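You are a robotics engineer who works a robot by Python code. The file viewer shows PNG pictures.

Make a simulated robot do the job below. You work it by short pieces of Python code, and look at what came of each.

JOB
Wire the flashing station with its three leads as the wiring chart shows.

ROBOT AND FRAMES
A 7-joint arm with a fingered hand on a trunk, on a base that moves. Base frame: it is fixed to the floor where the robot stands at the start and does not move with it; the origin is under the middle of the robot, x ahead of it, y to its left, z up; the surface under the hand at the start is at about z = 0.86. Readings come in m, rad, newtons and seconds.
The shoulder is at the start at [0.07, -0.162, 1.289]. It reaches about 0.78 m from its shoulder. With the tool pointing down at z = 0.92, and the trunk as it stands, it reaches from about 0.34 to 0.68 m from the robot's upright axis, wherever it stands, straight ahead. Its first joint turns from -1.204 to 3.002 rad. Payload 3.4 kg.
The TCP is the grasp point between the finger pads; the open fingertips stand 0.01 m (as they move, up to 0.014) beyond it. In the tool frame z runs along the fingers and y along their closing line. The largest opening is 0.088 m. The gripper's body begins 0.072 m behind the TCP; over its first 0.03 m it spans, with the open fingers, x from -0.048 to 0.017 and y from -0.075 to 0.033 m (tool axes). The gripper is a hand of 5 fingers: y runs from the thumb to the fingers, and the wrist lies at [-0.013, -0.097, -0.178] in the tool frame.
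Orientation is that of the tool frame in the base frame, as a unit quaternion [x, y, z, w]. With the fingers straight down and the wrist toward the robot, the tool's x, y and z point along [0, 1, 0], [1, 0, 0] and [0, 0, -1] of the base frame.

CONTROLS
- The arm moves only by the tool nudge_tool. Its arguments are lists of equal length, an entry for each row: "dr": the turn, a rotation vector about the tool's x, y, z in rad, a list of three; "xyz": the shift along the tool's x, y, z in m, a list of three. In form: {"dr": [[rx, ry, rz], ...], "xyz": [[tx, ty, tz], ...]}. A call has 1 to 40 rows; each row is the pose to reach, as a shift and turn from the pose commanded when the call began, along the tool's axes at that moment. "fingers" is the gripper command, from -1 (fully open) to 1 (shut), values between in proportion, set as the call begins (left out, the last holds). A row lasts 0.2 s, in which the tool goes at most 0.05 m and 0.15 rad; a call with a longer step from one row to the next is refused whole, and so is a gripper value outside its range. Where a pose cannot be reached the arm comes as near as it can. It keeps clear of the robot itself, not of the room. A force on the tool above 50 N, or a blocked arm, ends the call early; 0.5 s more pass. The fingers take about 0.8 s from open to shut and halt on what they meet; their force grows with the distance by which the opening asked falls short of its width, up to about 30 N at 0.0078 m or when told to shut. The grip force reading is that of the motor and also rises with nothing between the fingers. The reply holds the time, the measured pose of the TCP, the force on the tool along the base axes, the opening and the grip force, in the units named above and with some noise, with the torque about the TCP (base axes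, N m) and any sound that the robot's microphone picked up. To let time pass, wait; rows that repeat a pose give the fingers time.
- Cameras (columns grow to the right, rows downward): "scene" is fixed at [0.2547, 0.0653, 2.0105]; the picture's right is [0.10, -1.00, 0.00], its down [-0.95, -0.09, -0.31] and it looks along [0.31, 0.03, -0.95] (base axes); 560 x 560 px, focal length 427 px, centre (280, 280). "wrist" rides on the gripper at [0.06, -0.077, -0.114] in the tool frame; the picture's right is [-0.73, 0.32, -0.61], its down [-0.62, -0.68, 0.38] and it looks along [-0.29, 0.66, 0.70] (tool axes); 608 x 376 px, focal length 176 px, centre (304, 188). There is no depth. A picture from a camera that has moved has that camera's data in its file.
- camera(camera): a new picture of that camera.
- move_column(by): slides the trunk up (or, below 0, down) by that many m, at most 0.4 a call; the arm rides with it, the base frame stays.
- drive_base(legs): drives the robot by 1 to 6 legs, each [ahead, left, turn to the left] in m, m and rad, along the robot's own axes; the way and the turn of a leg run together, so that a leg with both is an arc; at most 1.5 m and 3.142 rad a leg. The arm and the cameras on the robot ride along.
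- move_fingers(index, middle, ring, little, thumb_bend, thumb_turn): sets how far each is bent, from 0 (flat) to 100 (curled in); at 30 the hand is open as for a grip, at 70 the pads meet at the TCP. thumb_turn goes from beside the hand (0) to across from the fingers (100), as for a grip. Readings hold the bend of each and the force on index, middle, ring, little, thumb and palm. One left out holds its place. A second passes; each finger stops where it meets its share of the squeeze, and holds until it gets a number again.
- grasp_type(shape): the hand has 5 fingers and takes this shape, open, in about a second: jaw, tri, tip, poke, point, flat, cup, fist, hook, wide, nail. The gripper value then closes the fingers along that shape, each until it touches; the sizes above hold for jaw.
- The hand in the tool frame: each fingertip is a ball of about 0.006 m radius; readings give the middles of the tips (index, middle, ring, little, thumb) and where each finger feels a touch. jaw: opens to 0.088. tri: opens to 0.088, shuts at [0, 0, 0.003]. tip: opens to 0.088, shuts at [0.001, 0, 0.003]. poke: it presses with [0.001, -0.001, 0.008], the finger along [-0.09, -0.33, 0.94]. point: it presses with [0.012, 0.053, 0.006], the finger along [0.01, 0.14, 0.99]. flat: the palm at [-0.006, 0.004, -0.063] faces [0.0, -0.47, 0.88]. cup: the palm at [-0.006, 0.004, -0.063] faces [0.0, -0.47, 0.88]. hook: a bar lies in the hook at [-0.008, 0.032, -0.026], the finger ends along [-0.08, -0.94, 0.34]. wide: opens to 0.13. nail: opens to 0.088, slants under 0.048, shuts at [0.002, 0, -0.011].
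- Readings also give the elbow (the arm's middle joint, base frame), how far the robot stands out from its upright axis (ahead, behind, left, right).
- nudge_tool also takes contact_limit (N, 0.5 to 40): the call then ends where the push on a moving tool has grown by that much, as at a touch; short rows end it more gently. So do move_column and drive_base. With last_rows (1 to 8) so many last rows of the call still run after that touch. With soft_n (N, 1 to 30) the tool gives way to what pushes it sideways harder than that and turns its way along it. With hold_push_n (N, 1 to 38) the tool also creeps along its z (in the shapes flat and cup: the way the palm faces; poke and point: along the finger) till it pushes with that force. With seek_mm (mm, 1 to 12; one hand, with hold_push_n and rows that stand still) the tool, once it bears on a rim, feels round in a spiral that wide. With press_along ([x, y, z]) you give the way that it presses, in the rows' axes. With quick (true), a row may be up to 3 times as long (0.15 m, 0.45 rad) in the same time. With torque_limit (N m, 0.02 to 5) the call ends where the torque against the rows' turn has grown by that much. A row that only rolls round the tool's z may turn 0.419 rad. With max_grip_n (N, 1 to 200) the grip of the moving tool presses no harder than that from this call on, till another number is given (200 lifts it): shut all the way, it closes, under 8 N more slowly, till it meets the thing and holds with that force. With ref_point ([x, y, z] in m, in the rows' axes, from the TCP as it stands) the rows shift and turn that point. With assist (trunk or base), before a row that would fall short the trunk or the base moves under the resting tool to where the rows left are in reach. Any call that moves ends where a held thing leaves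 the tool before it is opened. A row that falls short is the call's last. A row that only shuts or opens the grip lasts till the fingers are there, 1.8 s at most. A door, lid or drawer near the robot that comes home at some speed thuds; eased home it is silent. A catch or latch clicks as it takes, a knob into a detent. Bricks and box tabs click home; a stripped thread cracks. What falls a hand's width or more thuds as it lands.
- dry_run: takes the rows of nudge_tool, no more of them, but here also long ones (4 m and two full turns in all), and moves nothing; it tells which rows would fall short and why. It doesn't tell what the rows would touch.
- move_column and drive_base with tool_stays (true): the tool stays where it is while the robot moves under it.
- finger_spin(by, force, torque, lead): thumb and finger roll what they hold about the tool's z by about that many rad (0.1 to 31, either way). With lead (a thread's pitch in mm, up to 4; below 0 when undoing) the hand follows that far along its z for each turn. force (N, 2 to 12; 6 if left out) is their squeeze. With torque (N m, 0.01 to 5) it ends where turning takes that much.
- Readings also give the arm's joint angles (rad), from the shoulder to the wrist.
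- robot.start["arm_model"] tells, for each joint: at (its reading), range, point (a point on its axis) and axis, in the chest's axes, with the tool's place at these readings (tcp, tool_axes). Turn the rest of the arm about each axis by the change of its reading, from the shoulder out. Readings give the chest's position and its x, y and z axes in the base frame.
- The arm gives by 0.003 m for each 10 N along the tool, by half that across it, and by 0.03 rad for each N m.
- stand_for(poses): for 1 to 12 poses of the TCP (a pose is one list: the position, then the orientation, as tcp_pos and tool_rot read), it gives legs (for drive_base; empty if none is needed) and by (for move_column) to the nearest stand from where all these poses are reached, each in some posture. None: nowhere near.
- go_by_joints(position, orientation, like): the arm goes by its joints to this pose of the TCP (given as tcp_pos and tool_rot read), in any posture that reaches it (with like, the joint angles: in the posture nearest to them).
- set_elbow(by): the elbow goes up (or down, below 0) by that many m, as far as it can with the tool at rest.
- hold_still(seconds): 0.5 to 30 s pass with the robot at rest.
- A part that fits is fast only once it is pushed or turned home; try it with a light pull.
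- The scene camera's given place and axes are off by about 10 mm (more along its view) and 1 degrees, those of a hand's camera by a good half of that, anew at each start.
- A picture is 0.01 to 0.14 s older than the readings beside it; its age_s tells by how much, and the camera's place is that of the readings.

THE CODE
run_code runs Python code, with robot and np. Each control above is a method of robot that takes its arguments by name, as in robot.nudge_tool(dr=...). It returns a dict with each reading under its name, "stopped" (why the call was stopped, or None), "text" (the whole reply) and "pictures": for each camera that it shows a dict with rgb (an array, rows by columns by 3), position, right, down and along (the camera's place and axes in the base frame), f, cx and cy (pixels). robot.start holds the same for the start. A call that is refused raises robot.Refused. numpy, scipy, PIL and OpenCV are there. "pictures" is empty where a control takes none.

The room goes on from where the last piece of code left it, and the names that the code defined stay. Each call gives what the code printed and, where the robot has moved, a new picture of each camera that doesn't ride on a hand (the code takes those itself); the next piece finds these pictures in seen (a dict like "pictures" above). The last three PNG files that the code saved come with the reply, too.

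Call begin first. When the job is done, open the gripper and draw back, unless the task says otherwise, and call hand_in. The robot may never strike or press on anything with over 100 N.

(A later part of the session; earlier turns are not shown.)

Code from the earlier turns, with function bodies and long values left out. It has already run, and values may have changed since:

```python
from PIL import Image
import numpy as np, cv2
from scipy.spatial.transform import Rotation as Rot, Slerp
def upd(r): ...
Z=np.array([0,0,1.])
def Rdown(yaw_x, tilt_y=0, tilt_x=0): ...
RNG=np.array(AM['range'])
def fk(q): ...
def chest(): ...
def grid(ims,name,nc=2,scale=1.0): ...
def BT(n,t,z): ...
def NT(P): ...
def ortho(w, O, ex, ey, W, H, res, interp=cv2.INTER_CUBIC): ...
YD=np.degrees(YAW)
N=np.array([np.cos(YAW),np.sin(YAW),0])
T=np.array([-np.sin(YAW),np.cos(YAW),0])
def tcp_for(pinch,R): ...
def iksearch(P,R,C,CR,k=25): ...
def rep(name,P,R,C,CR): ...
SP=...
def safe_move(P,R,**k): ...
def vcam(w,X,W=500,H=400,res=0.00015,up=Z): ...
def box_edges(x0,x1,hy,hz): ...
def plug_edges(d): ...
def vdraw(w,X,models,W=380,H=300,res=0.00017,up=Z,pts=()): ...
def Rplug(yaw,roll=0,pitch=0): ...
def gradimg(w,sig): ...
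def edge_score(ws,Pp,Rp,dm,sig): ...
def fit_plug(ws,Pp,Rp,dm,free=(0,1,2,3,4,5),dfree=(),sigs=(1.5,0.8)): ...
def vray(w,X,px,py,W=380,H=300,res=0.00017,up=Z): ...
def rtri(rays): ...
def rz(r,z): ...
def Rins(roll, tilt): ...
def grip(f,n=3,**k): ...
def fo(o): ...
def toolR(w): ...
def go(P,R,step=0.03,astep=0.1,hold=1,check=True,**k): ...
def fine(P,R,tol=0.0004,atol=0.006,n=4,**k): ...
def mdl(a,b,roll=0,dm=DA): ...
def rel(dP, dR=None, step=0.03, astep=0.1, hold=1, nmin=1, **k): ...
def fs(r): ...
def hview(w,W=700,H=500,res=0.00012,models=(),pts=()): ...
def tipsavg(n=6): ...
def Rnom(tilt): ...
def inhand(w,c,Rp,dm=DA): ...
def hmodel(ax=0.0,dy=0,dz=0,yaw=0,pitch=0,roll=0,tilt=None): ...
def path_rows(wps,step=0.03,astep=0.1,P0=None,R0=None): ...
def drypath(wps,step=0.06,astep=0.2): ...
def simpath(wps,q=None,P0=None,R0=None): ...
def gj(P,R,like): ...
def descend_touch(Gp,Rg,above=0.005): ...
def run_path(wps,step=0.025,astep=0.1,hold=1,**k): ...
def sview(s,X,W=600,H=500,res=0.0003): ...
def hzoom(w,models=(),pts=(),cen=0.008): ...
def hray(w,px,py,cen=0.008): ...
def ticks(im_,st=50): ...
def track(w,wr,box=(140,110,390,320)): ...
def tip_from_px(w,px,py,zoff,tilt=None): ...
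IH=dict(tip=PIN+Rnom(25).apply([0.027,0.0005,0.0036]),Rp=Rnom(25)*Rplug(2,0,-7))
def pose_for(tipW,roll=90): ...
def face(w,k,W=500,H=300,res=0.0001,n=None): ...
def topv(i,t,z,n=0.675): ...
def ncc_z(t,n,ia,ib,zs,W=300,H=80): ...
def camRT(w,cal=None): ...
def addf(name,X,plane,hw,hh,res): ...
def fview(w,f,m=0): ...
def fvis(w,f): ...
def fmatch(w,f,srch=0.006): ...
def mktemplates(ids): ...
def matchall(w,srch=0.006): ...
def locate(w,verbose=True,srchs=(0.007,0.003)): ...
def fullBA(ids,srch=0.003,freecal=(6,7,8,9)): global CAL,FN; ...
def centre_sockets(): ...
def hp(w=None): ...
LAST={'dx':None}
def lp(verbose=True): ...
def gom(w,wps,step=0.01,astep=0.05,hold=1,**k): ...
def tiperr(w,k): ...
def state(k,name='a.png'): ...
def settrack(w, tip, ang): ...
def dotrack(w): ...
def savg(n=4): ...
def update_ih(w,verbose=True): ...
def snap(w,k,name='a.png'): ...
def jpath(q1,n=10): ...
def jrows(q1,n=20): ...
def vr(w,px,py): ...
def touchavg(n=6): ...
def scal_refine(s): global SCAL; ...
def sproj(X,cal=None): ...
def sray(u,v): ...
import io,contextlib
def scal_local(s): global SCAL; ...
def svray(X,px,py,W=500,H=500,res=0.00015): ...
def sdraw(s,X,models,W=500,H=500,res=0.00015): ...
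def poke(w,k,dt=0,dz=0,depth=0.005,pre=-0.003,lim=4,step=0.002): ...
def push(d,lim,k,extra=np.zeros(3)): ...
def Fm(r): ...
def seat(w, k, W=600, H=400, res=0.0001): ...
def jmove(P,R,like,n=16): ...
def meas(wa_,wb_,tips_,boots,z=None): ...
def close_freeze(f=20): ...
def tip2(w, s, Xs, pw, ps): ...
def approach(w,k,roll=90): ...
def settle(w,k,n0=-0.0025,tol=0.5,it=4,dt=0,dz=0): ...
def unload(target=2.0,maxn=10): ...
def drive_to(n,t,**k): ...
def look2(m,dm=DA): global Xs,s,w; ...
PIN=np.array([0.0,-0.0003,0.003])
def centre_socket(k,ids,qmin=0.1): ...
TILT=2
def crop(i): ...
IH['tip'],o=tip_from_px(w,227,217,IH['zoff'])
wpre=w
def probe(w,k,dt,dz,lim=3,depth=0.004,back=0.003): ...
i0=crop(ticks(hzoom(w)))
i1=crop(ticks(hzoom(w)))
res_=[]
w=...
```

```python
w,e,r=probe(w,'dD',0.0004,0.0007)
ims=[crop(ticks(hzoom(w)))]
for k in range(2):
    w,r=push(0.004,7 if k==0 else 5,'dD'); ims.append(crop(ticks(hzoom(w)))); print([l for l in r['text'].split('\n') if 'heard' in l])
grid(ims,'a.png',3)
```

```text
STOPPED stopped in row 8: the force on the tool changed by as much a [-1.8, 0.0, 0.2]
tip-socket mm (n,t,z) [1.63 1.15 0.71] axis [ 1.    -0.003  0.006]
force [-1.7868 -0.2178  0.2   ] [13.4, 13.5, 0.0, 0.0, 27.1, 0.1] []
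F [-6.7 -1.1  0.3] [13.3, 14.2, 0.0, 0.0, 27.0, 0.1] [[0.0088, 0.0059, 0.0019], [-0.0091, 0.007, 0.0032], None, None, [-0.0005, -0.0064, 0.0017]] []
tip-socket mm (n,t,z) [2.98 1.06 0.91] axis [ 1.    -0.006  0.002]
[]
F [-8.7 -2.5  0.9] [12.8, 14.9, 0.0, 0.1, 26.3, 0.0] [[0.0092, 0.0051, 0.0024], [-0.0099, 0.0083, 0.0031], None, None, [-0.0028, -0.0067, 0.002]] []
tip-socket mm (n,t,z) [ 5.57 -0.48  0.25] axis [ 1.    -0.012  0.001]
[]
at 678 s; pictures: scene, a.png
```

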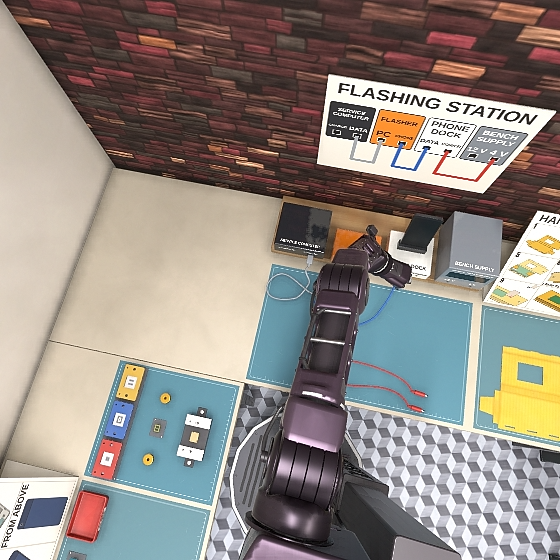

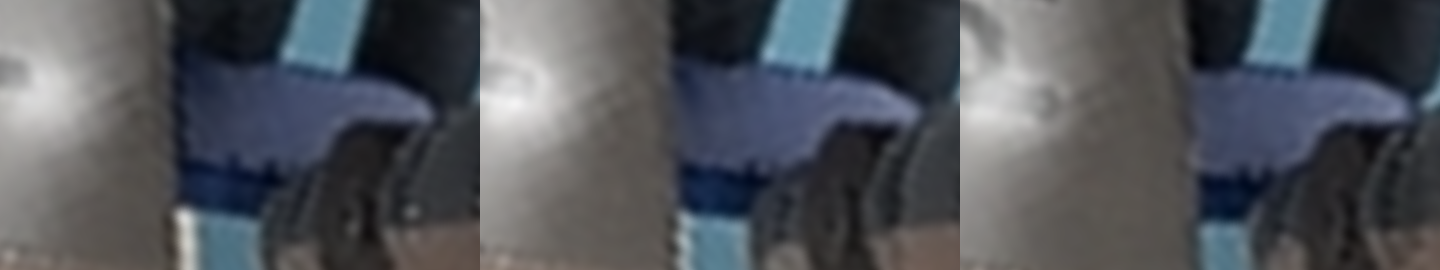

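```python
ims=[]
w,r=push(0.003,6,'dD',extra=0.0016*T+0.0003*Z); ims.append(ticks(hzoom(w))[80:400,250:750])
w,r=push(0.002,6,'dD',extra=0.0003*T); ims.append(ticks(hzoom(w))[80:400,250:750])
grid(ims,'a.png',2)
```

```text
F [-11.4  -5.    0.3] [14.1, 14.9, 0.1, 0.0, 25.4, 0.1] [[0.0097, 0.0047, 0.0024], [-0.0096, 0.0088, 0.0031], None, None, [-0.0041, -0.0049, 0.002]] []
tip-socket mm (n,t,z) [ 6.76 -0.83 -0.26] axis [ 1.    -0.011  0.001]
F [-14.5  -6.2   0.7] [16.7, 14.8, 0.1, 0.1, 25.0, 0.1] [[0.0089, 0.005, 0.0018], [-0.0092, 0.0088, 0.0026], None, None, [-0.0035, -0.0054, 0.0016]] []
tip-socket mm (n,t,z) [ 7.55 -0.68  0.09] axis [ 1.    -0.013 -0.002]
at 681 s; pictures: scene, a.png
```

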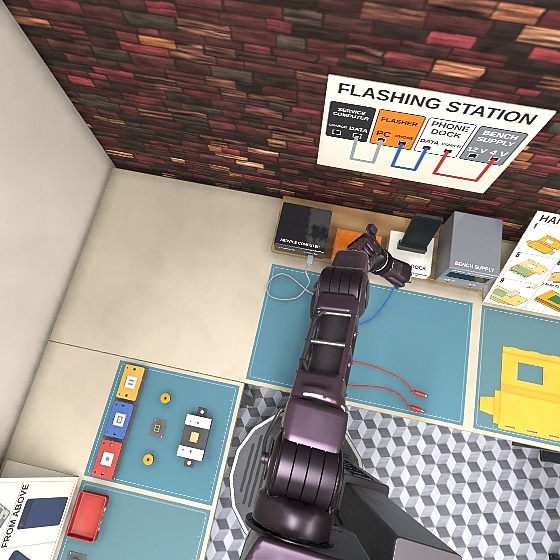

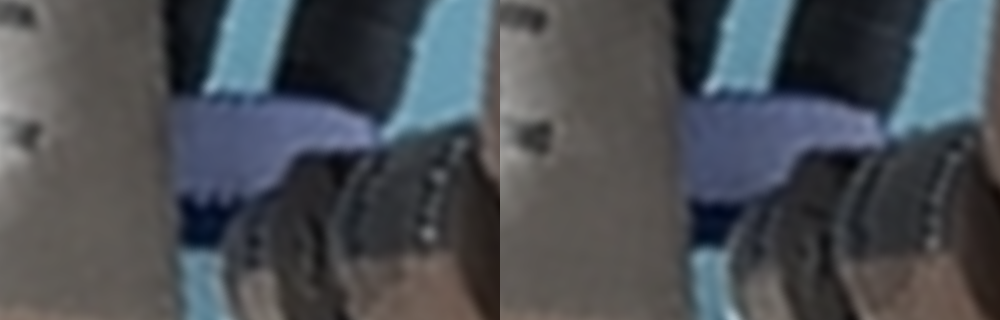

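```python
unload(0.3)
w=lp(False); tiperr(w,'dD'); i0=ticks(hzoom(w))[80:400,250:750]
r=grip(fo(0.021),n=3); print(r['finger forces'])
r=rel(0.022*Z-0.002*N,step=0.005,contact_limit=4)
r=rel(-0.05*N,step=0.01); w=lp(); print(NT(camRT(w)[0]))
def plan(w,k,W=500,H=500,res=0.0001):
    im_=ortho(w,SP[k]-0.018*N,-T,-N,W,H,res,cv2.INTER_LANCZOS4)[0].copy(); y0=(H-1)/2-0.018/res
    for j in range(0,40):
        y=int(round(y0+j*0.001/res)); L=40 if j==0 else (20 if j%5==0 else 8); cv2.line(im_,(0,y),(L,y),(255,255,0),1); cv2.line(im_,(W-L,y),(W,y),(255,255,0),1)
    cv2.line(im_,(W//2,0),(W//2,15),(255,255,0),1); cv2.line(im_,(W//2,H-15),(W//2,H),(255,255,0),1)
    return im_
grid([np.vstack([i0,np.zeros((180,500,3),np.uint8)]),plan(w,'dD')],'a.png',2)
```

```text
[[-14.7, -6.7, 0.7], [-9.4, -5.1, -0.0], [-5.1, -4.0, -0.1], [-3.3, -3.9, -0.4], [-2.1, -2.9, -0.6], [0.8, -2.3, -0.2]]
tip-socket mm (n,t,z) [4.53 1.48 0.81] axis [ 1.    -0.004  0.007]
[0.1, 0.0, 0.0, 0.1, 0.0, 0.1]
loc 467 dx mm [-0.8  0.3 -0. ] rot deg [ 0.1  -0.05  0.33] n 12 med 0.04 {'td0': 0.0, 'td1': 0.0, 'td2': 0.1, 'mTR': 0.2, 'tdd0': 0.1, 'tdd1': 0.0, 'tdd2': 0.0, 'tdd3': 0.0, 'tdd4': 0.0, 'tdd5': 0.1, 'tff1': 0.0, 'm2TL': 0.3}
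[ 0.6437 -0.0435  1.0383]
at 693 s; pictures: scene, a.png
```

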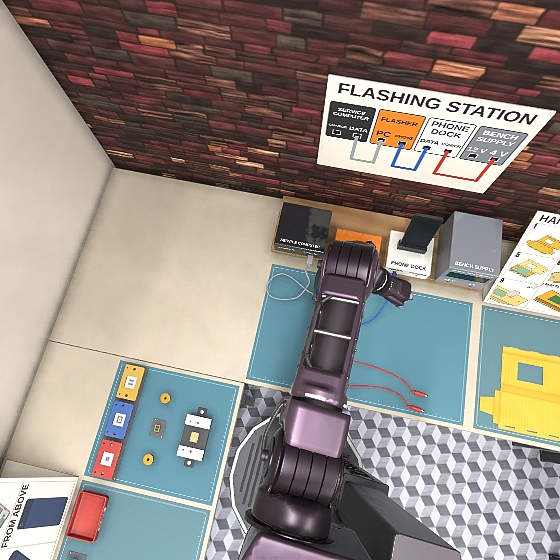

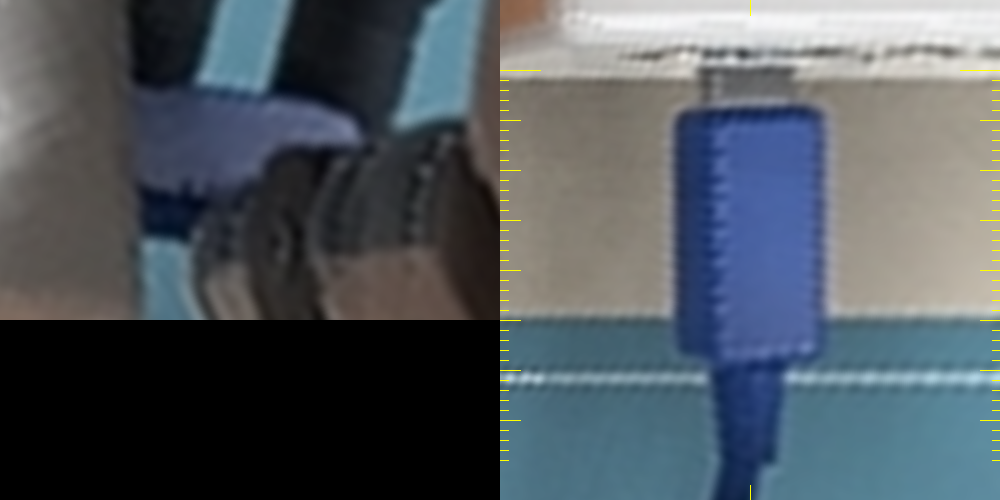

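```python
import inspect
w=lp(); P,R=hp(w); print(NT(P+R.apply(PIN)), NT(R.apply([1,0,0])), NT(R.apply([0,0,1])))
r=upd(robot.hold_still(seconds=0.5)); print(r['text'])
Image.fromarray(w['rgb']).resize((1216,752),Image.LANCZOS).save('a.png')
Image.fromarray(plan(w,'dD',700,700,0.0001)).save('b.png')
```

```text
loc 468 dx mm [-0.8  0.3 -0. ] rot deg [ 0.1  -0.05  0.33] n 12 med 0.04 {'td0': 0.0, 'td1': 0.0, 'td2': 0.1, 'mTR': 0.2, 'tdd0': 0.1, 'tdd1': 0.0, 'tdd2': 0.0, 'tdd3': 0.0, 'tdd4': 0.0, 'tdd5': 0.1, 'tff1': 0.0, 'm2TL': 0.3}
[ 0.5854 -0.123   0.9287] [ 0.9979 -0.0442  0.0471] [ 0.0436 -0.0768 -0.9961]
time_s: 693.0
tcp_pos: [0.5667, -0.1938, 0.9326]
tool_rot: [0.995, -0.086, 0.019, 0.041]
contact_force: [-0.6, 0.5, -1.0]
mean force: [-0.12, -0.48, -0.21]
ft_torque: [-0.02, 0.04, -0.01]
opening: 0.0236
grip_force: 0.1
shape: tri
bend: [61.0, 61.0, 95.0, 96.0, 58.0, 100.0]
finger forces: [0.1, 0.0, 0.0, 0.0, 0.1, 0.1]
fingertips: [[0.0071, 0.0168, 0.0027], [-0.0079, 0.016, 0.0034], [-0.0211, -0.0062, -0.0471], [-0.031, -0.0075, -0.0518], [0.0002, -0.0176, 0.0023]]
joint angles: [0.161, 1.559, -1.913, 1.292, -1.216, 0.581, -0.408]
elbow: [0.4705, -0.0214, 1.3447]
trunk travel left (down, up): [-0.861, 0.079]
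robot x, y, heading: [0.0034, -0.0025, 1.392]
stands out: [0.261, 0.261, 0.261, 0.662]
chest position: [0.0064, -0.0026, 1.3748]
chest axes: [[0.1768, 0.9842, 0.0007], [-0.9842, 0.1768, 0.0028], [0.0026, -0.0012, 1.0]]
at 693 s; pictures: scene, a.png, b.png
```

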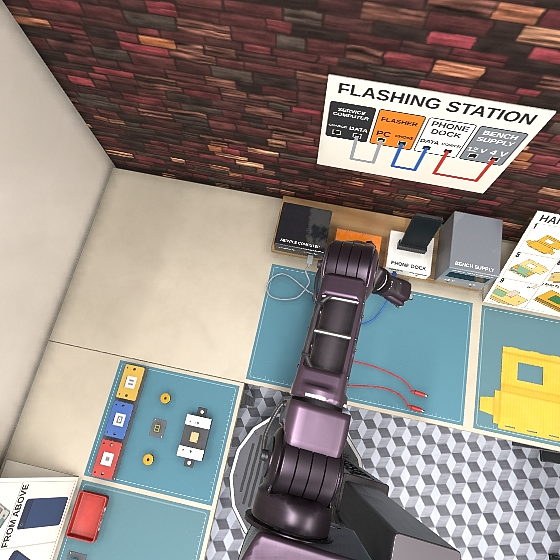

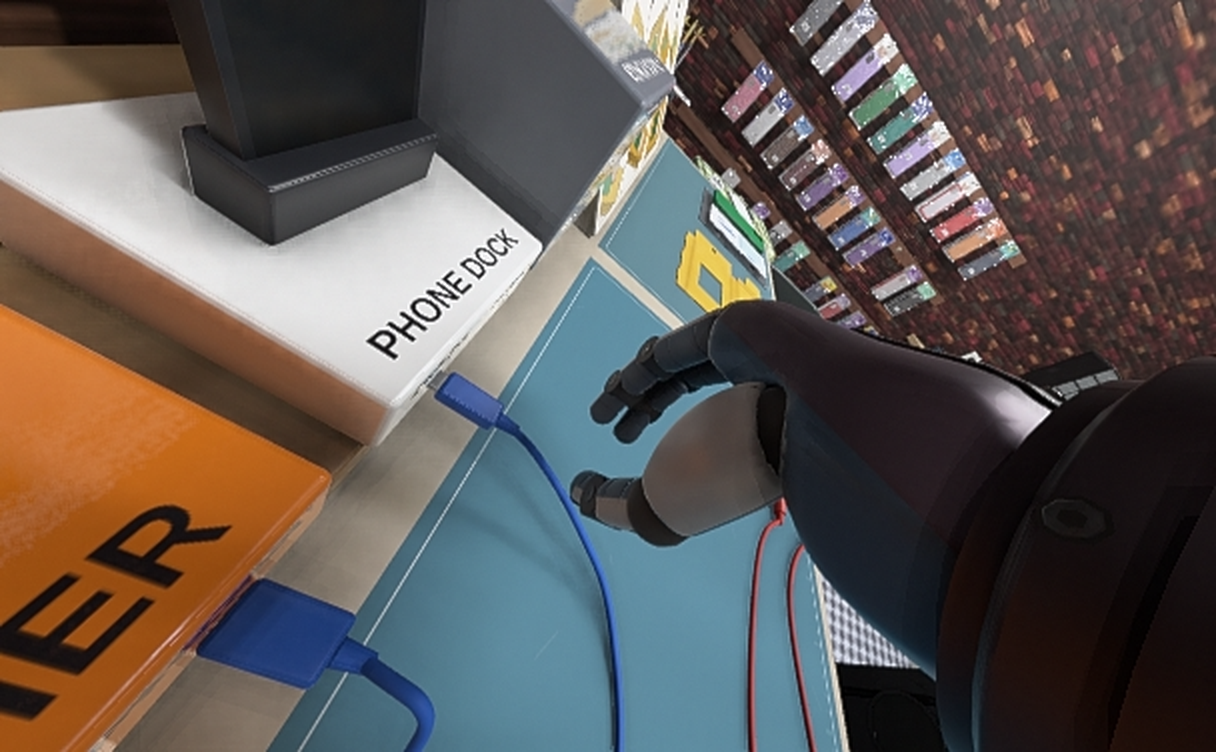

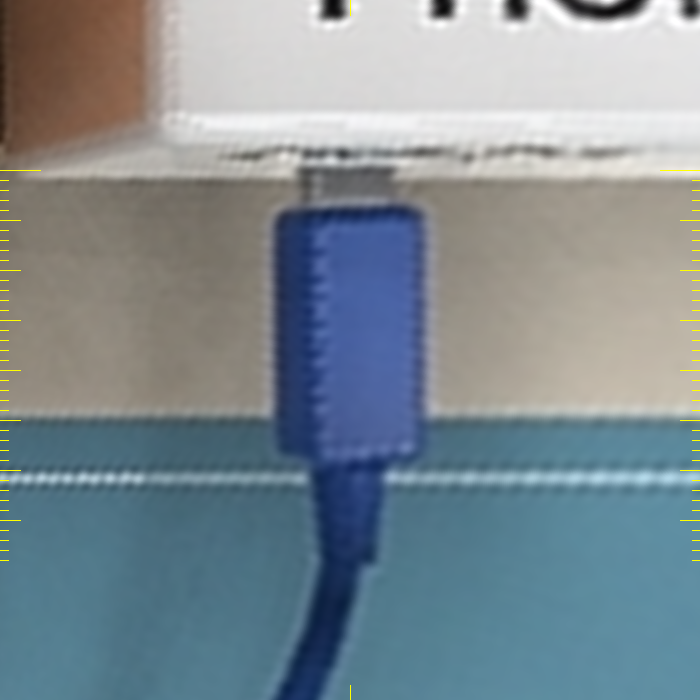

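```python
Rg=Rdown(YD,2)
Gp=SP['dD']-0.0195*N
r=gom(w,[(tcp_for(Gp+0.022*Z,Rg),Rg)],step=0.01,astep=0.04,hold=2,contact_limit=3)
w=lp(); P,R=hp(w); print(NT(P+R.apply(PIN)-Gp)*1000, NT(R.apply([1,0,0])), NT(R.apply([0,0,1])))
r=gom(w,[(tcp_for(Gp+0.012*Z,Rg),Rg),(tcp_for(Gp,Rg),Rg)],step=0.004,astep=0.04,hold=2,contact_limit=2.5)
w=lp(); P,R=hp(w); print(NT(P+R.apply(PIN)-Gp)*1000, NT(R.apply([1,0,0])), NT(R.apply([0,0,1]))); fs(r)
Image.fromarray(ticks(hzoom(w,pts=[SP['dD'],Gp]))).save('a.png')
Image.fromarray(plan(w,'dD',700,700,0.0001)).save('b.png')
```

```text
loc 469 dx mm [0.3 0.7 1.1] rot deg [ 0.09 -0.    0.33] n 8 med 0.05 {'tf3': 0.1, 'td1': 0.0, 'td2': 0.0, 'tdd2': 0.0, 'tdd3': 0.1, 'tdd4': 0.0, 'tdd5': 0.1, 'tff1': 0.1}
[ 0.3283 -0.0355 22.4822] [ 0.9996 -0.0035  0.0283] [ 0.0283 -0.005  -0.9996]
loc 470 dx mm [-3.8  0.6  0.8] rot deg [-0.01 -1.66  0.47] n 9 med 0.09 {'td1': 0.1, 'td2': 0.2, 'mTR': 1.4, 'tdd1': 0.1, 'tdd2': 0.1, 'tdd3': 0.1, 'tdd4': 0.1, 'tdd5': 0.2, 'tff1': 0.1}
[ 0.1415  0.148  -0.2789] [0.998 0.006 0.063] [ 0.063   0.0046 -0.998 ]
{'opening': 0.0236, 'grip_force': 0.0, 'finger forces': [0.0, 0.0, 0.0, 0.0, 0.1, 0.0], 'contact_force': [0.6, 0.4, 0.4], 'mean force': [-0.06, -0.15, -0.2]} [0.0071, 0.0168, 0.0027] [0.0002, -0.0176, 0.0023] []
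at 698 s; pictures: scene, a.png, b.png
```

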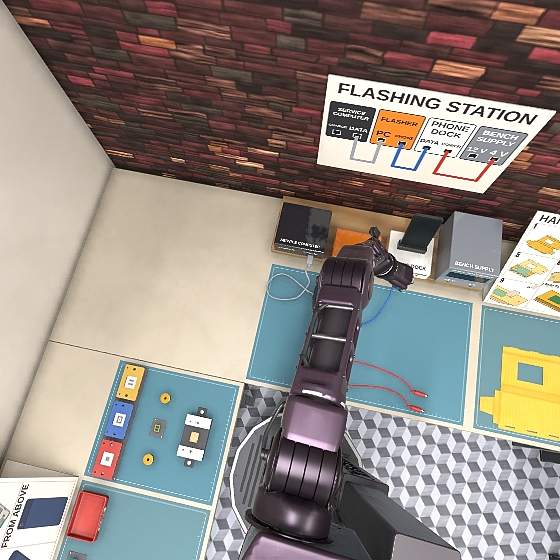

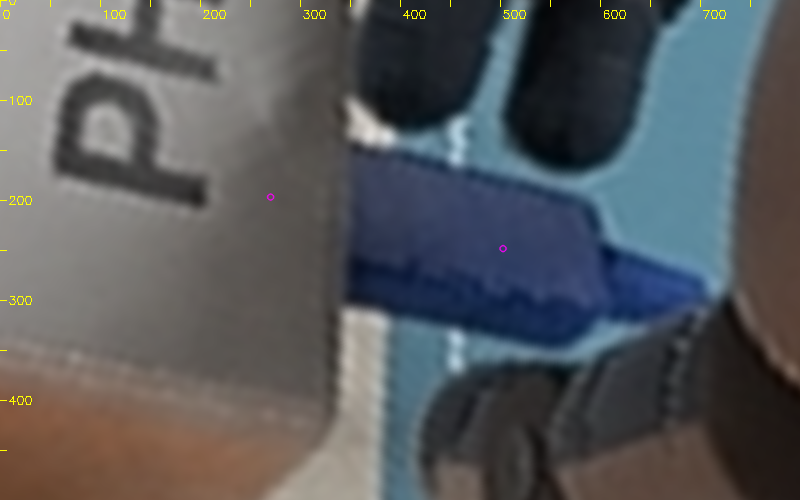

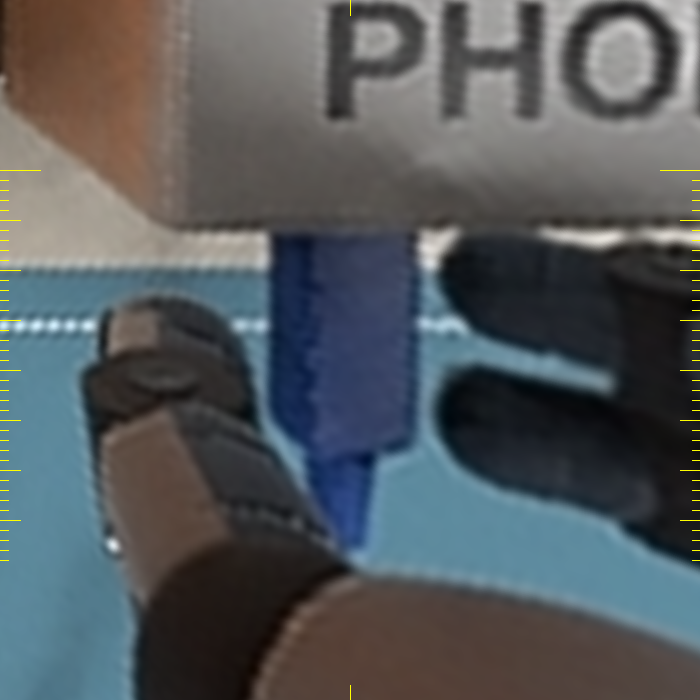

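```python
r=grip(1,n=4,max_grip_n=5); fs(r); print(Fm(r))
r=grip(1,n=4,max_grip_n=12); fs(r); print(Fm(r))
r=grip(1,n=4,max_grip_n=22); fs(r); print(Fm(r))
r=upd(robot.move_fingers(little=100)); fs(r)
r=upd(robot.hold_still(seconds=0.6)); fs(r); print(Fm(r), r['fingertips'])
LAST['dx']=None
w=lp()
Image.fromarray(ticks(hzoom(w,pts=[SP['dD'],Gp]))).save('a.png')
Image.fromarray(plan(w,'dD',700,700,0.0001)).save('b.png')
```

```text
{'opening': 0.0093, 'grip_force': 4.6, 'finger forces': [2.6, 2.9, 0.0, 0.0, 4.6, 0.1], 'contact_force': [-0.9, -0.6, 0.3], 'mean force': [-0.4, -0.58, 0.09]} [0.0072, 0.01, 0.0029] [-0.0005, -0.0127, 0.0019] [('touch', [[0.0087, 0.0046, 0.0032], [-0.0071, 0.004, 0.0033], None, None, [-0.0003, -0.008, 0.002]])]
[-0.3269 -0.6241  0.09  ]
{'opening': 0.0073, 'grip_force': 12.1, 'finger forces': [5.2, 6.2, 0.1, 0.0, 10.6, 0.0], 'contact_force': [0.2, -0.9, 0.0], 'mean force': [-0.43, -0.96, -0.09]} [0.0072, 0.0078, 0.0027] [0.0002, -0.0118, 0.0015] [('touch', [[0.0069, 0.0043, 0.0035], [-0.0086, 0.003, 0.0031], None, None, [0.0002, -0.0088, 0.0019]])]
[-0.3107 -1.005  -0.09  ]
{'opening': 0.0055, 'grip_force': 21.6, 'finger forces': [9.0, 12.9, 0.0, 0.1, 21.3, 0.0], 'contact_force': [-0.6, 0.0, 0.4], 'mean force': [-0.33, -0.1, -0.02]} [0.0038, 0.008, 0.0025] [0.0002, -0.0118, 0.0015] [('touch', [[0.0048, 0.0046, 0.0032], [-0.0068, 0.0032, 0.0026], None, None, [0.0006, -0.0084, 0.0017]])]
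[-0.3155 -0.1392 -0.02  ]
{'opening': 0.0053, 'grip_force': 21.4, 'finger forces': [11.3, 12.4, 0.0, 0.0, 20.4, 0.0], 'contact_force': [-0.2, -0.8, -0.1], 'mean force': [-0.81, 0.18, 0.0]} [0.0051, 0.0081, 0.0034] [0.0002, -0.0118, 0.0015] [('touch', [[0.0048, 0.0042, 0.0011], [-0.0043, 0.0038, 0.0026], None, None, [-0.0003, -0.0087, 0.0025]])]
{'opening': 0.0053, 'grip_force': 21.8, 'finger forces': [11.4, 12.2, 0.0, 0.0, 20.2, 0.0], 'contact_force': [-1.1, -1.3, -0.5], 'mean force': [-1.06, -0.11, -0.09]} [0.0051, 0.0081, 0.0034] [0.0002, -0.0118, 0.0015] [('touch', [[0.0036, 0.0048, 0.002], [-0.0043, 0.0037, 0.0034], None, None, [-0.0005, -0.009, 0.0024]])]
[-1.0389 -0.2375 -0.09  ] [[0.0051, 0.0081, 0.0034], [-0.005, 0.0069, 0.0041], [-0.021, -0.0033, -0.0544], [-0.0296, -0.0078, -0.0569], [0.0002, -0.0118, 0.0015]]
loc 471 dx mm [-3.9  0.6  0.9] rot deg [-0.   -1.69  0.48] n 9 med 0.1 {'td1': 0.0, 'td2': 0.2, 'mTR': 1.4, 'tdd1': 0.1, 'tdd2': 0.1, 'tdd3': 0.0, 'tdd4': 0.1, 'tdd5': 0.2, 'tff1': 0.1}
at 703 s; pictures: scene, a.png, b.png
```

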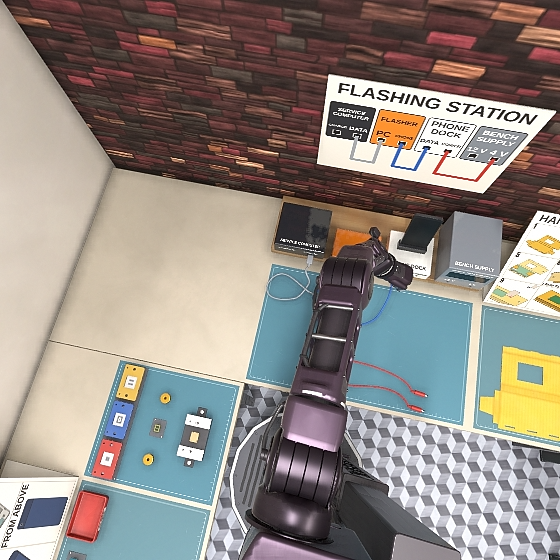

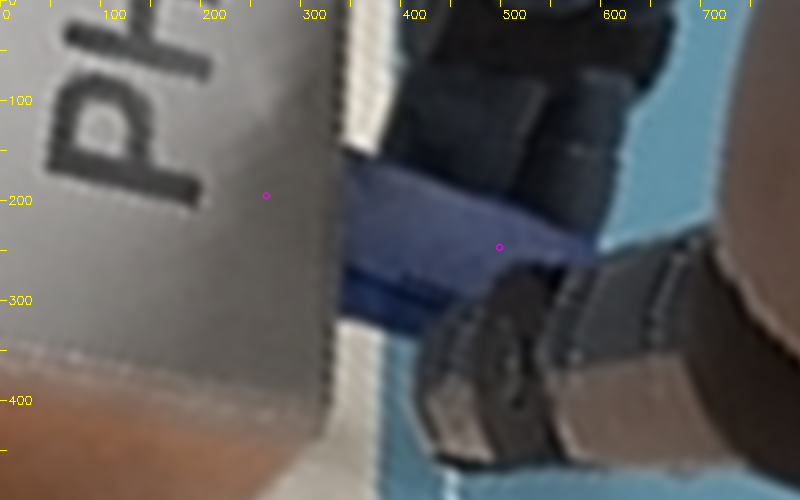

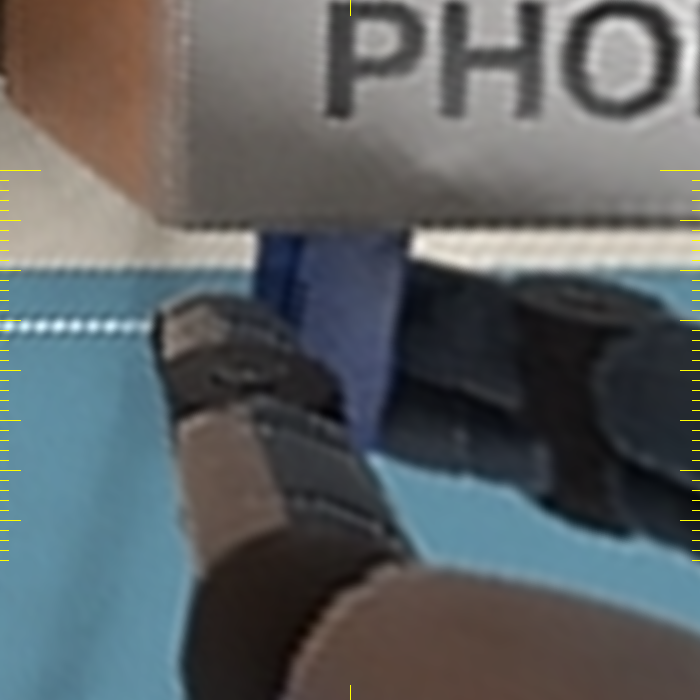

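```python
P,R=hp(w)
dR=Rot.from_rotvec(np.radians(6.5)*Z)*Rot.from_rotvec(np.radians(-5)*N)
piv=SP['dD']+0.0005*N
r=gom(w,[(piv+dR.apply(P-piv),dR*R)],step=0.002,astep=0.025,hold=3,contact_limit=4); fs(r); print(Fm(r), r['fingertips'])
w=lp()
P,R=hp(w); print(NT(P+R.apply([0,-0.0021,0.003])-SP['dD'])*1000)
Image.fromarray(ticks(hzoom(w,pts=[SP['dD'],Gp]))).save('a.png')
Image.fromarray(plan(w,'dD',700,700,0.0001)).save('b.png')
```

```text
{'opening': 0.0052, 'grip_force': 22.3, 'finger forces': [12.4, 11.9, 0.1, 0.1, 20.3, 0.0], 'contact_force': [-0.5, -1.1, 0.8], 'mean force': [-1.03, -1.15, -0.06]} [0.0051, 0.0081, 0.0034] [0.0002, -0.0118, 0.0015] [('touch', [[0.0047, 0.005, 0.0033], [-0.0043, 0.0042, 0.0028], None, None, [0.0001, -0.0078, 0.0029]])]
[-0.8833 -1.2662 -0.06  ] [[0.0051, 0.0081, 0.0034], [-0.005, 0.0069, 0.0041], [-0.021, -0.0033, -0.0544], [-0.0296, -0.0078, -0.0569], [0.0002, -0.0118, 0.0015]]
loc 472 dx mm [-0.8  1.2  0.2] rot deg [0.1  0.03 0.35] n 9 med 0.04 {'tf3': 0.2, 'td1': 0.0, 'td2': 0.1, 'tdd1': 0.1, 'tdd2': 0.0, 'tdd3': 0.0, 'tdd4': 0.0, 'tdd5': 0.0, 'tff1': 0.2}
[-20.5393  -0.357   -0.8587]
at 705 s; pictures: scene, a.png, b.png
```

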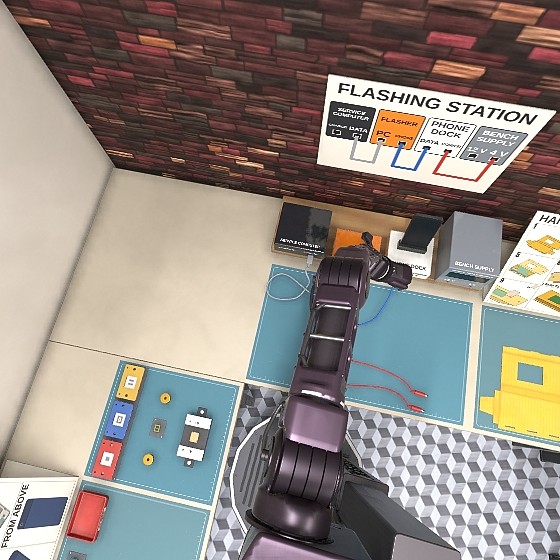

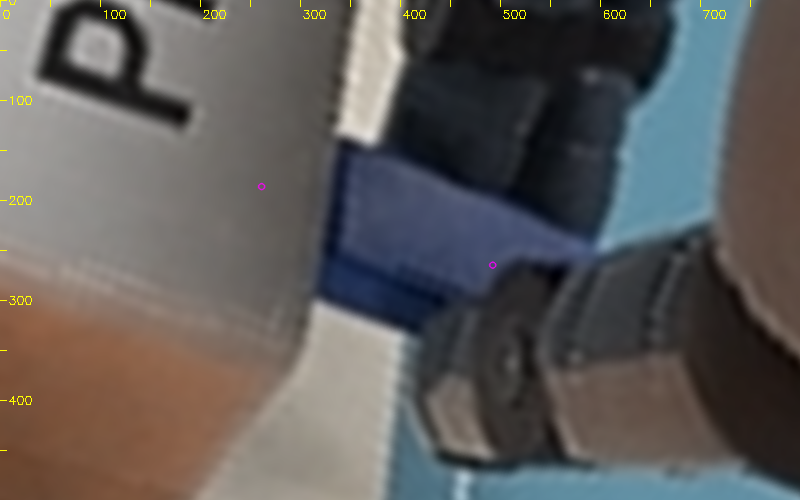

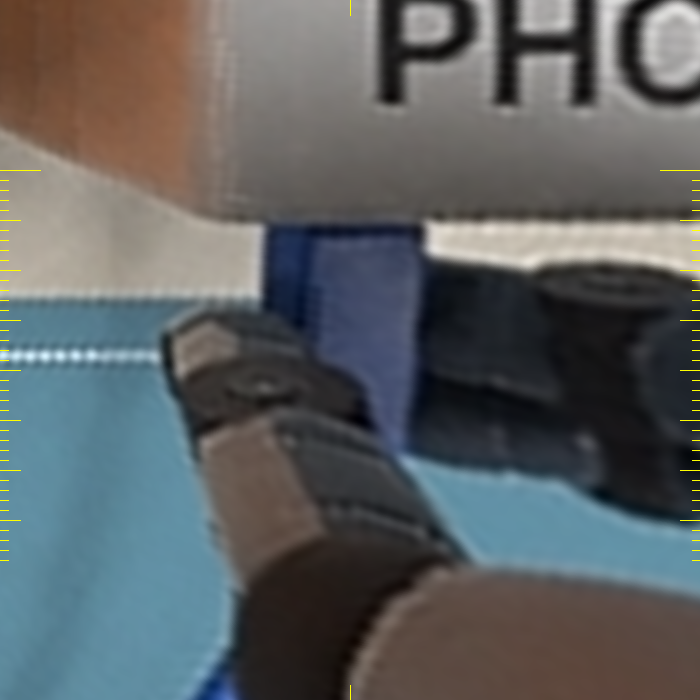

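```python
def push2(d,lim,k,extra=np.zeros(3),pin=(0,-0.0021,0.003)):
    r=rel(d*N+extra,step=0.001,hold=2,contact_limit=lim)
    w=lp(False); P,R=hp(w)
    print('F',Fm(r).round(1),r['finger forces'],'tips',np.round(np.array(r['fingertips'])[[0,1,4]]*1000,1).tolist(),[l for l in r['text'].split('\n') if 'heard' in l],'pinch',(NT(P+R.apply(pin)-SP[k])*1000).round(1))
    return w,r
ims=[]
w,r=push2(0.003,10,'dD'); ims.append(plan(w,'dD',450,450))
w,r=push2(0.002,8,'dD'); ims.append(plan(w,'dD',450,450))
Image.fromarray(np.hstack(ims)).save('b.png')
```

```text
F [-3.8 -1.   0.3] [11.4, 12.6, 0.1, 0.1, 20.5, 0.0] tips [[5.1, 8.1, 3.4], [-5.0, 6.9, 4.1], [-1.7, -11.7, 2.6]] [] pinch [-19.6  -1.1  -0.2]
F [-6.6 -3.   0.2] [12.0, 13.0, 0.1, 0.1, 20.0, 0.0] tips [[5.1, 8.1, 3.4], [-5.0, 6.9, 4.1], [-2.4, -12.3, 1.8]] [] pinch [-18.5  -1.3  -0.9]
at 707 s; pictures: scene, b.png
```

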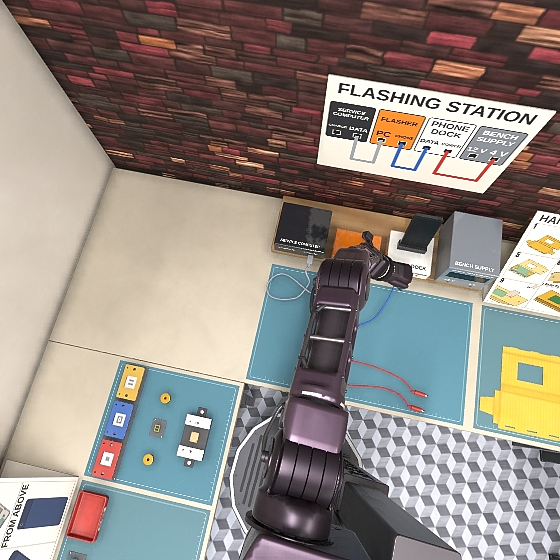

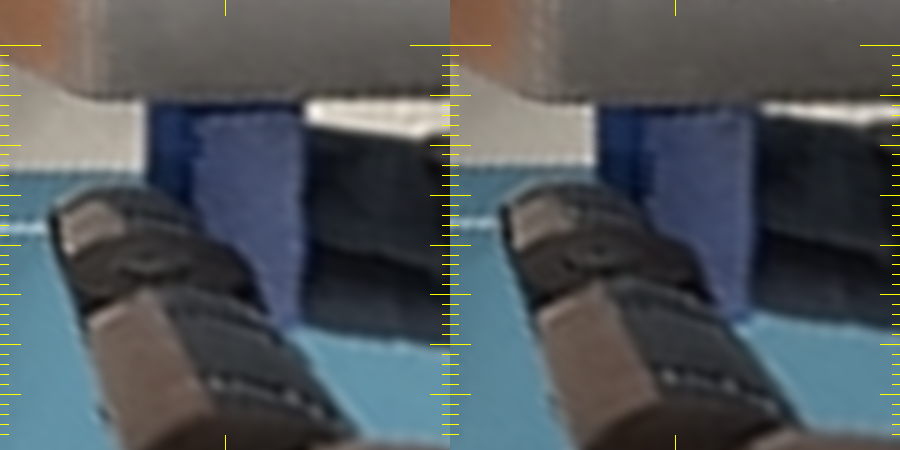

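```python
def turn_about(w,piv,rv,d=0,lim=8,extra=np.zeros(3)):
    P,R=hp(w); dR=Rot.from_rotvec(np.radians(1)*np.asarray(rv))
    r=gom(w,[(piv+dR.apply(P-piv)+d*N+extra,dR*R)],step=0.001,astep=0.02,hold=2,contact_limit=lim)
    return r
def rep2(r,k,pin=(0,-0.0021,0.003)):
    w=lp(False); P,R=hp(w)
    print('F',Fm(r).round(1),r['finger forces'],'tips',np.round(np.array(r['fingertips'])[[0,1,4]]*1000,1).tolist(),[l for l in r['text'].split('\n') if 'heard' in l],'pinch',(NT(P+R.apply(pin)-SP[k])*1000).round(1))
    return w
ims=[]
r=rel(np.zeros(3)+0.0008*T*0,dR=Rot.from_rotvec(np.radians(-3)*Z),step=0.001,astep=0.02,hold=2,contact_limit=8); w=rep2(r,'dD'); ims.append(plan(w,'dD',450,450))
w,r=push2(0.002,8,'dD'); ims.append(plan(w,'dD',450,450))
Image.fromarray(np.hstack(ims)).save('b.png')
```

```text
F [-6.9 -3.1  0.2] [11.7, 12.8, 0.1, 0.1, 19.3, 0.1] tips [[5.1, 8.1, 3.4], [-4.3, 8.0, 3.7], [-3.6, -11.3, 2.1]] [] pinch [-17.7  -1.1  -0.7]
F [-6.8 -2.5  0. ] [11.5, 12.9, 0.0, 0.0, 19.5, 0.0] tips [[5.1, 8.1, 3.4], [-4.3, 8.0, 3.7], [-3.6, -11.3, 2.1]] [] pinch [-17.6  -1.2  -1. ]
at 710 s; pictures: scene, b.png
```

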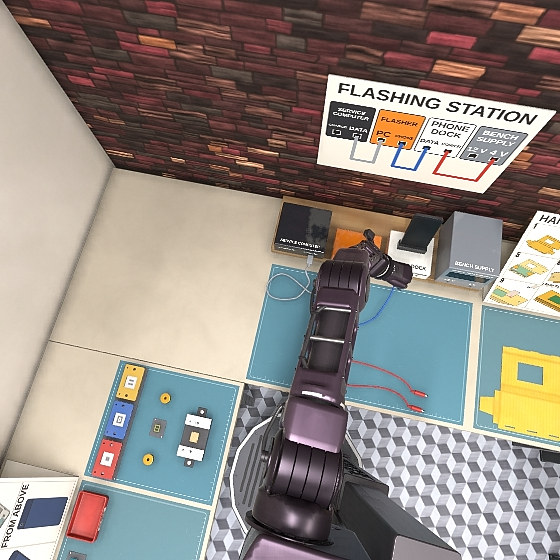

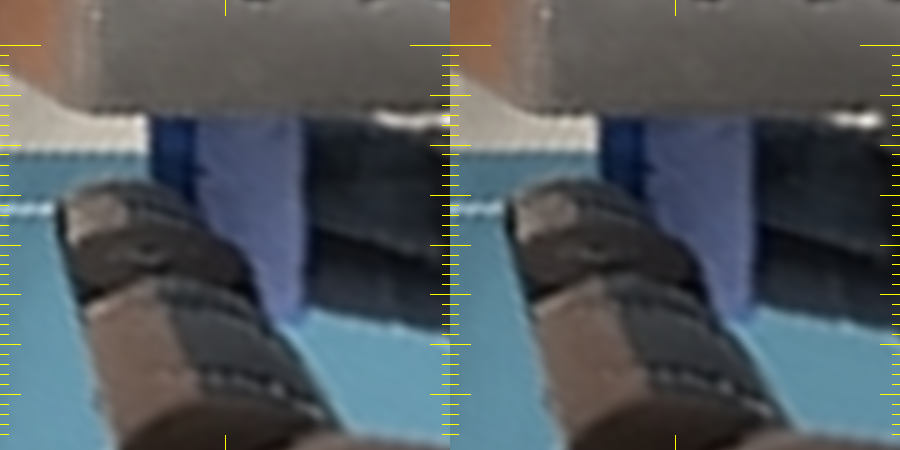

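```python
ims=[]
w,r=push2(0.003,7,'dD',extra=-0.0003*T+0.0004*Z); ims.append(plan(w,'dD',450,450))
print(r['text'])
Image.fromarray(np.hstack(ims)).save('b.png')
```

```text
F [-10.3  -4.2   0.6] [11.6, 13.0, 0.0, 0.0, 18.9, 0.1] tips [[3.6, 8.5, 3.1], [-4.5, 9.3, 4.4], [-5.3, -9.8, 1.3]] [] pinch [-15.1  -1.9  -0.8]
time_s: 711.1
tcp_pos: [0.6218, -0.2046, 0.9079]
tool_rot: [0.999, -0.031, 0.015, 0.041]
contact_force: [-11.4, -3.5, 0.5]
mean force: [-10.71, -2.91, 0.56]
ft_torque: [-0.03, 0.01, -0.07]
opening: 0.0055
grip_force: 21.9
shape: fingers
bend: [69.0, 66.0, 100.0, 100.0, 65.0, 100.0]
finger forces: [11.6, 13.0, 0.0, 0.0, 18.9, 0.1]
fingertips: [[0.0036, 0.0085, 0.0031], [-0.0045, 0.0093, 0.0044], [-0.021, -0.0033, -0.0544], [-0.0296, -0.0078, -0.0569], [-0.0053, -0.0098, 0.0013]]
touch: [[0.0028, 0.0062, 0.0027], [-0.005, 0.0065, 0.0041], -, -, [-0.0058, -0.007, 0.002]]
joint angles: [0.065, 1.358, -1.922, 0.841, -0.838, 0.625, -0.873]
elbow: [0.4626, -0.0199, 1.2811]
joints allow a turn about the tool's z of: [0.175, -0.349]
trunk travel left (down, up): [-0.861, 0.079]
robot x, y, heading: [0.0034, -0.0025, 1.392]
stands out: [0.261, 0.261, 0.261, 0.706]
chest position: [0.002, -0.0046, 1.3761]
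chest axes: [[0.177, 0.9842, 0.0017], [-0.9842, 0.177, 0.0007], [0.0004, -0.0018, 1.0]]
at 711 s; pictures: scene, b.png
```

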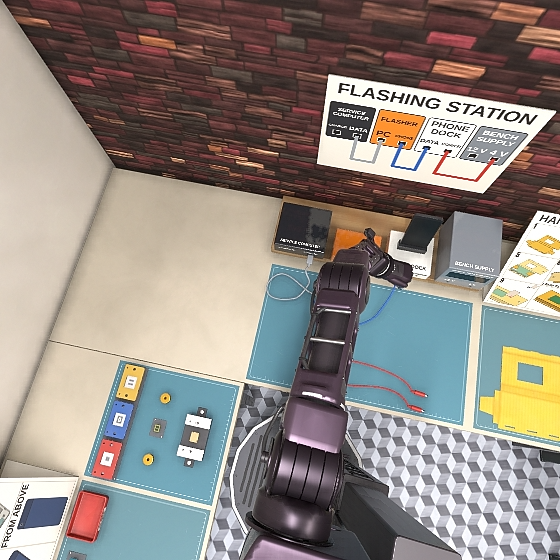

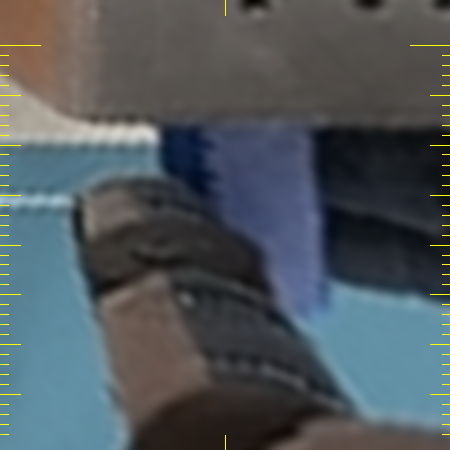

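```python
r=rel(0.002*T-0.001*N,step=0.001,hold=2); w=rep2(r,'dD'); ims=[plan(w,'dD',450,450)]
unload(2.0)
r=upd(robot.hold_still(seconds=0.5)); w=rep2(r,'dD'); ims.append(plan(w,'dD',450,450))
Image.fromarray(np.hstack(ims)).save('b.png')
```

```text
F [-9.1 -6.1  0.8] [13.5, 13.2, 0.0, 0.0, 18.5, 0.0] tips [[3.6, 8.5, 3.1], [-4.5, 9.3, 4.4], [-3.9, -9.8, 1.4]] [] pinch [-15.5  -0.7  -0.8]
[[-9.2, -6.5, 0.3], [-4.5, -5.0, 0.3], [-1.3, -3.4, 0.2], [-0.9, -3.6, -0.2], [1.4, -1.7, 0.3]]
F [ 2.2 -1.2  1.1] [13.7, 13.5, 0.0, 0.0, 18.9, 0.0] tips [[4.3, 8.4, 4.4], [-4.5, 9.3, 4.4], [-3.5, -10.0, 2.3]] [] pinch [-17.5  -0.1  -0.4]
at 719 s; pictures: scene, b.png
```

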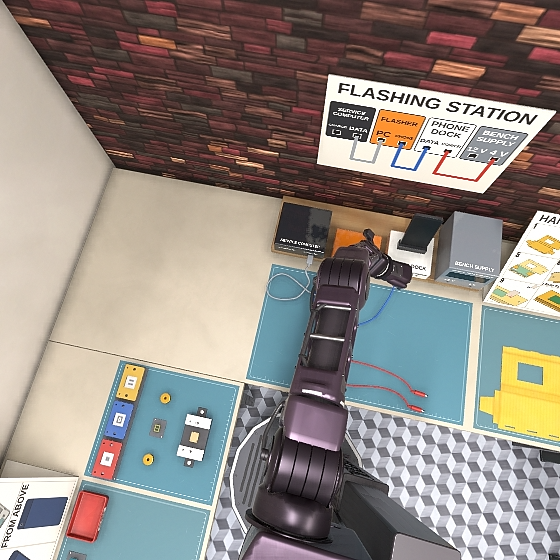

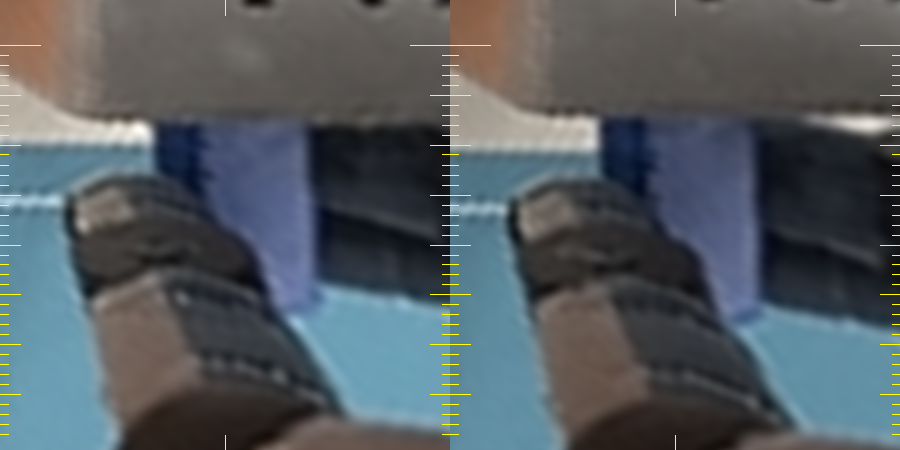

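```python
r=grip(fo(0.021),n=5,max_grip_n=6); fs(r); print(r['shape'])
r=rel(0.024*Z,step=0.004,hold=1,contact_limit=3)
w=lp(False)
Rv=Rdown(YD,2)
r=gom(w,[(tcp_for(BT(0.585,-0.122,0.928),Rv),Rv)],step=0.015,astep=0.04,hold=2)
w=lp(); 
Image.fromarray(plan(w,'dD',700,700,0.0001)).save('b.png')
print(robot.start['text'][:10])
```

```text
{'opening': 0.0194, 'grip_force': 0.1, 'finger forces': [0.1, 0.0, 0.0, 0.1, 0.0, 0.0], 'contact_force': [0.3, -0.6, 0.1], 'mean force': [0.47, -0.48, 0.28]} [0.0068, 0.0157, 0.0034] [0.0006, -0.0179, 0.003] []
tri
loc 492 dx mm [-1.   1.2  0. ] rot deg [ 0.05 -0.01  0.37] n 12 med 0.06 {'td0': 0.1, 'td1': 0.0, 'td2': 0.1, 'mTR': 0.1, 'tdd0': 0.1, 'tdd1': 0.1, 'tdd2': 0.0, 'tdd3': 0.0, 'tdd4': 0.0, 'tdd5': 0.1, 'tff1': 0.0, 'm2TL': 0.2}
time_s: 0.
at 724 s; pictures: scene, b.png
```

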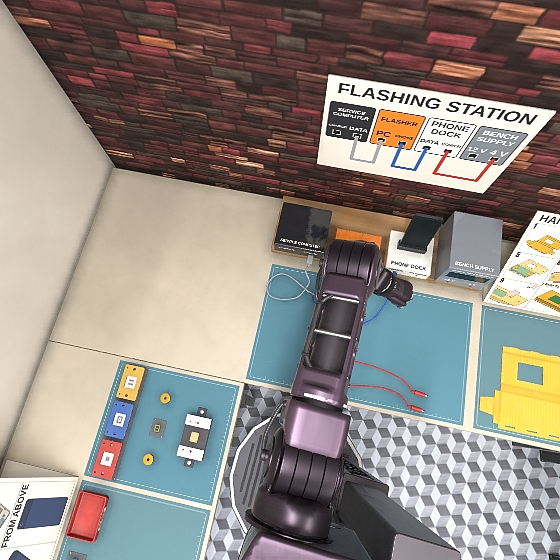

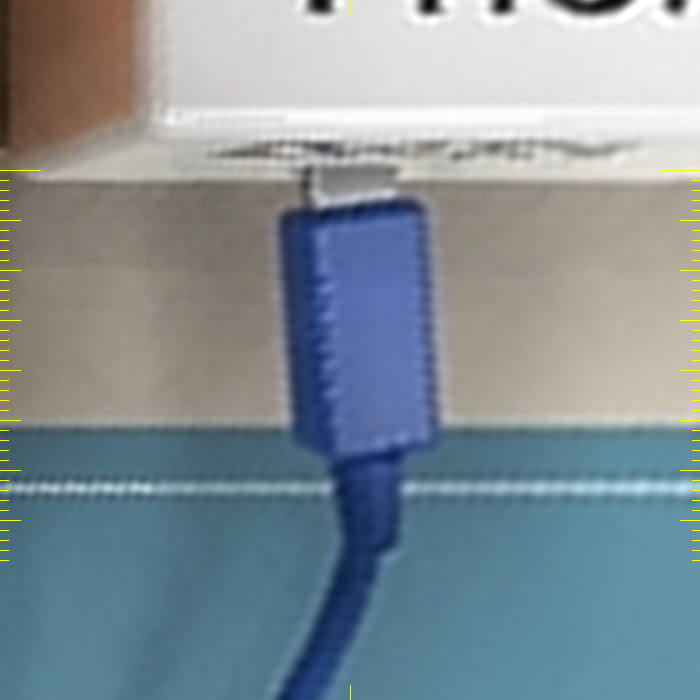

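```python
FK=np.array([-0.0004,0.0164,0.003])
for tx in (0,-15,-30):
    Rf=Rdown(YD+90,0,tx); Pf=SP['dD']-0.034*N+0.005*Z-Rf.apply(FK)
    print('tx',tx); 
    Ph=Pf-0.04*N+0.05*Z
    simpath([(Ph,Rf),(Pf,Rf)])
    C,CR=chest(); rep('here',Pf,Rf,C,CR)
print(RNG)
```

```text
tx 0
[ 1.53  2.52 -2.5   1.62 -2.81  0.36 -1.41] 0.0331 elbow [ 0.35 -0.19  1.36] wrist [ 0.49 -0.13  1.15]
[ 1.77  2.52 -2.52  1.42 -2.81  0.37 -1.57] 0.0243 elbow [ 0.35 -0.18  1.3 ] wrist [ 0.51 -0.12  1.11]
here 5 0.61 [-0.37  1.42 -1.78  1.35 -0.67 -0.81 -2.27] [0.47 0.01 1.31]
tx -15
[ 0.34  1.09 -2.52  1.55 -2.81  1.36  0.55] 0.1251 elbow [0.44 0.07 1.22] wrist [ 0.39 -0.07  1.  ]
[ 0.17  0.96 -2.52  1.14 -2.81  1.11  0.62] 0.12 elbow [0.41 0.05 1.18] wrist [ 0.44 -0.09  0.97]
here 7 0.48 [-0.62  0.08  1.42  1.39  0.63 -0.49  0.01] [ 0.21 -0.12  1.12]
tx -30
[ 0.16  0.99 -2.52  1.29 -2.81  1.36  0.72] 0.0835 elbow [0.42 0.05 1.19] wrist [ 0.41 -0.12  0.99]
[ 0.08  0.91 -2.52  1.14 -2.81  1.36  0.75] 0.0719 elbow [0.4  0.04 1.17] wrist [ 0.42 -0.13  0.97]
here 4 0.45 [-0.69  0.05  1.22  1.3  -0.69 -0.06  1.43] [ 0.2  -0.13  1.13]
[[-1.1519  2.9671]
 [-0.4014  2.5656]
 [-2.5656  2.5656]
 [ 0.0349  2.5133]
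 [-2.8623  2.8623]
 [-1.4137  1.4137]
 [-3.002   3.002 ]]
at 724 s; pictures: none, as the robot has not moved
```

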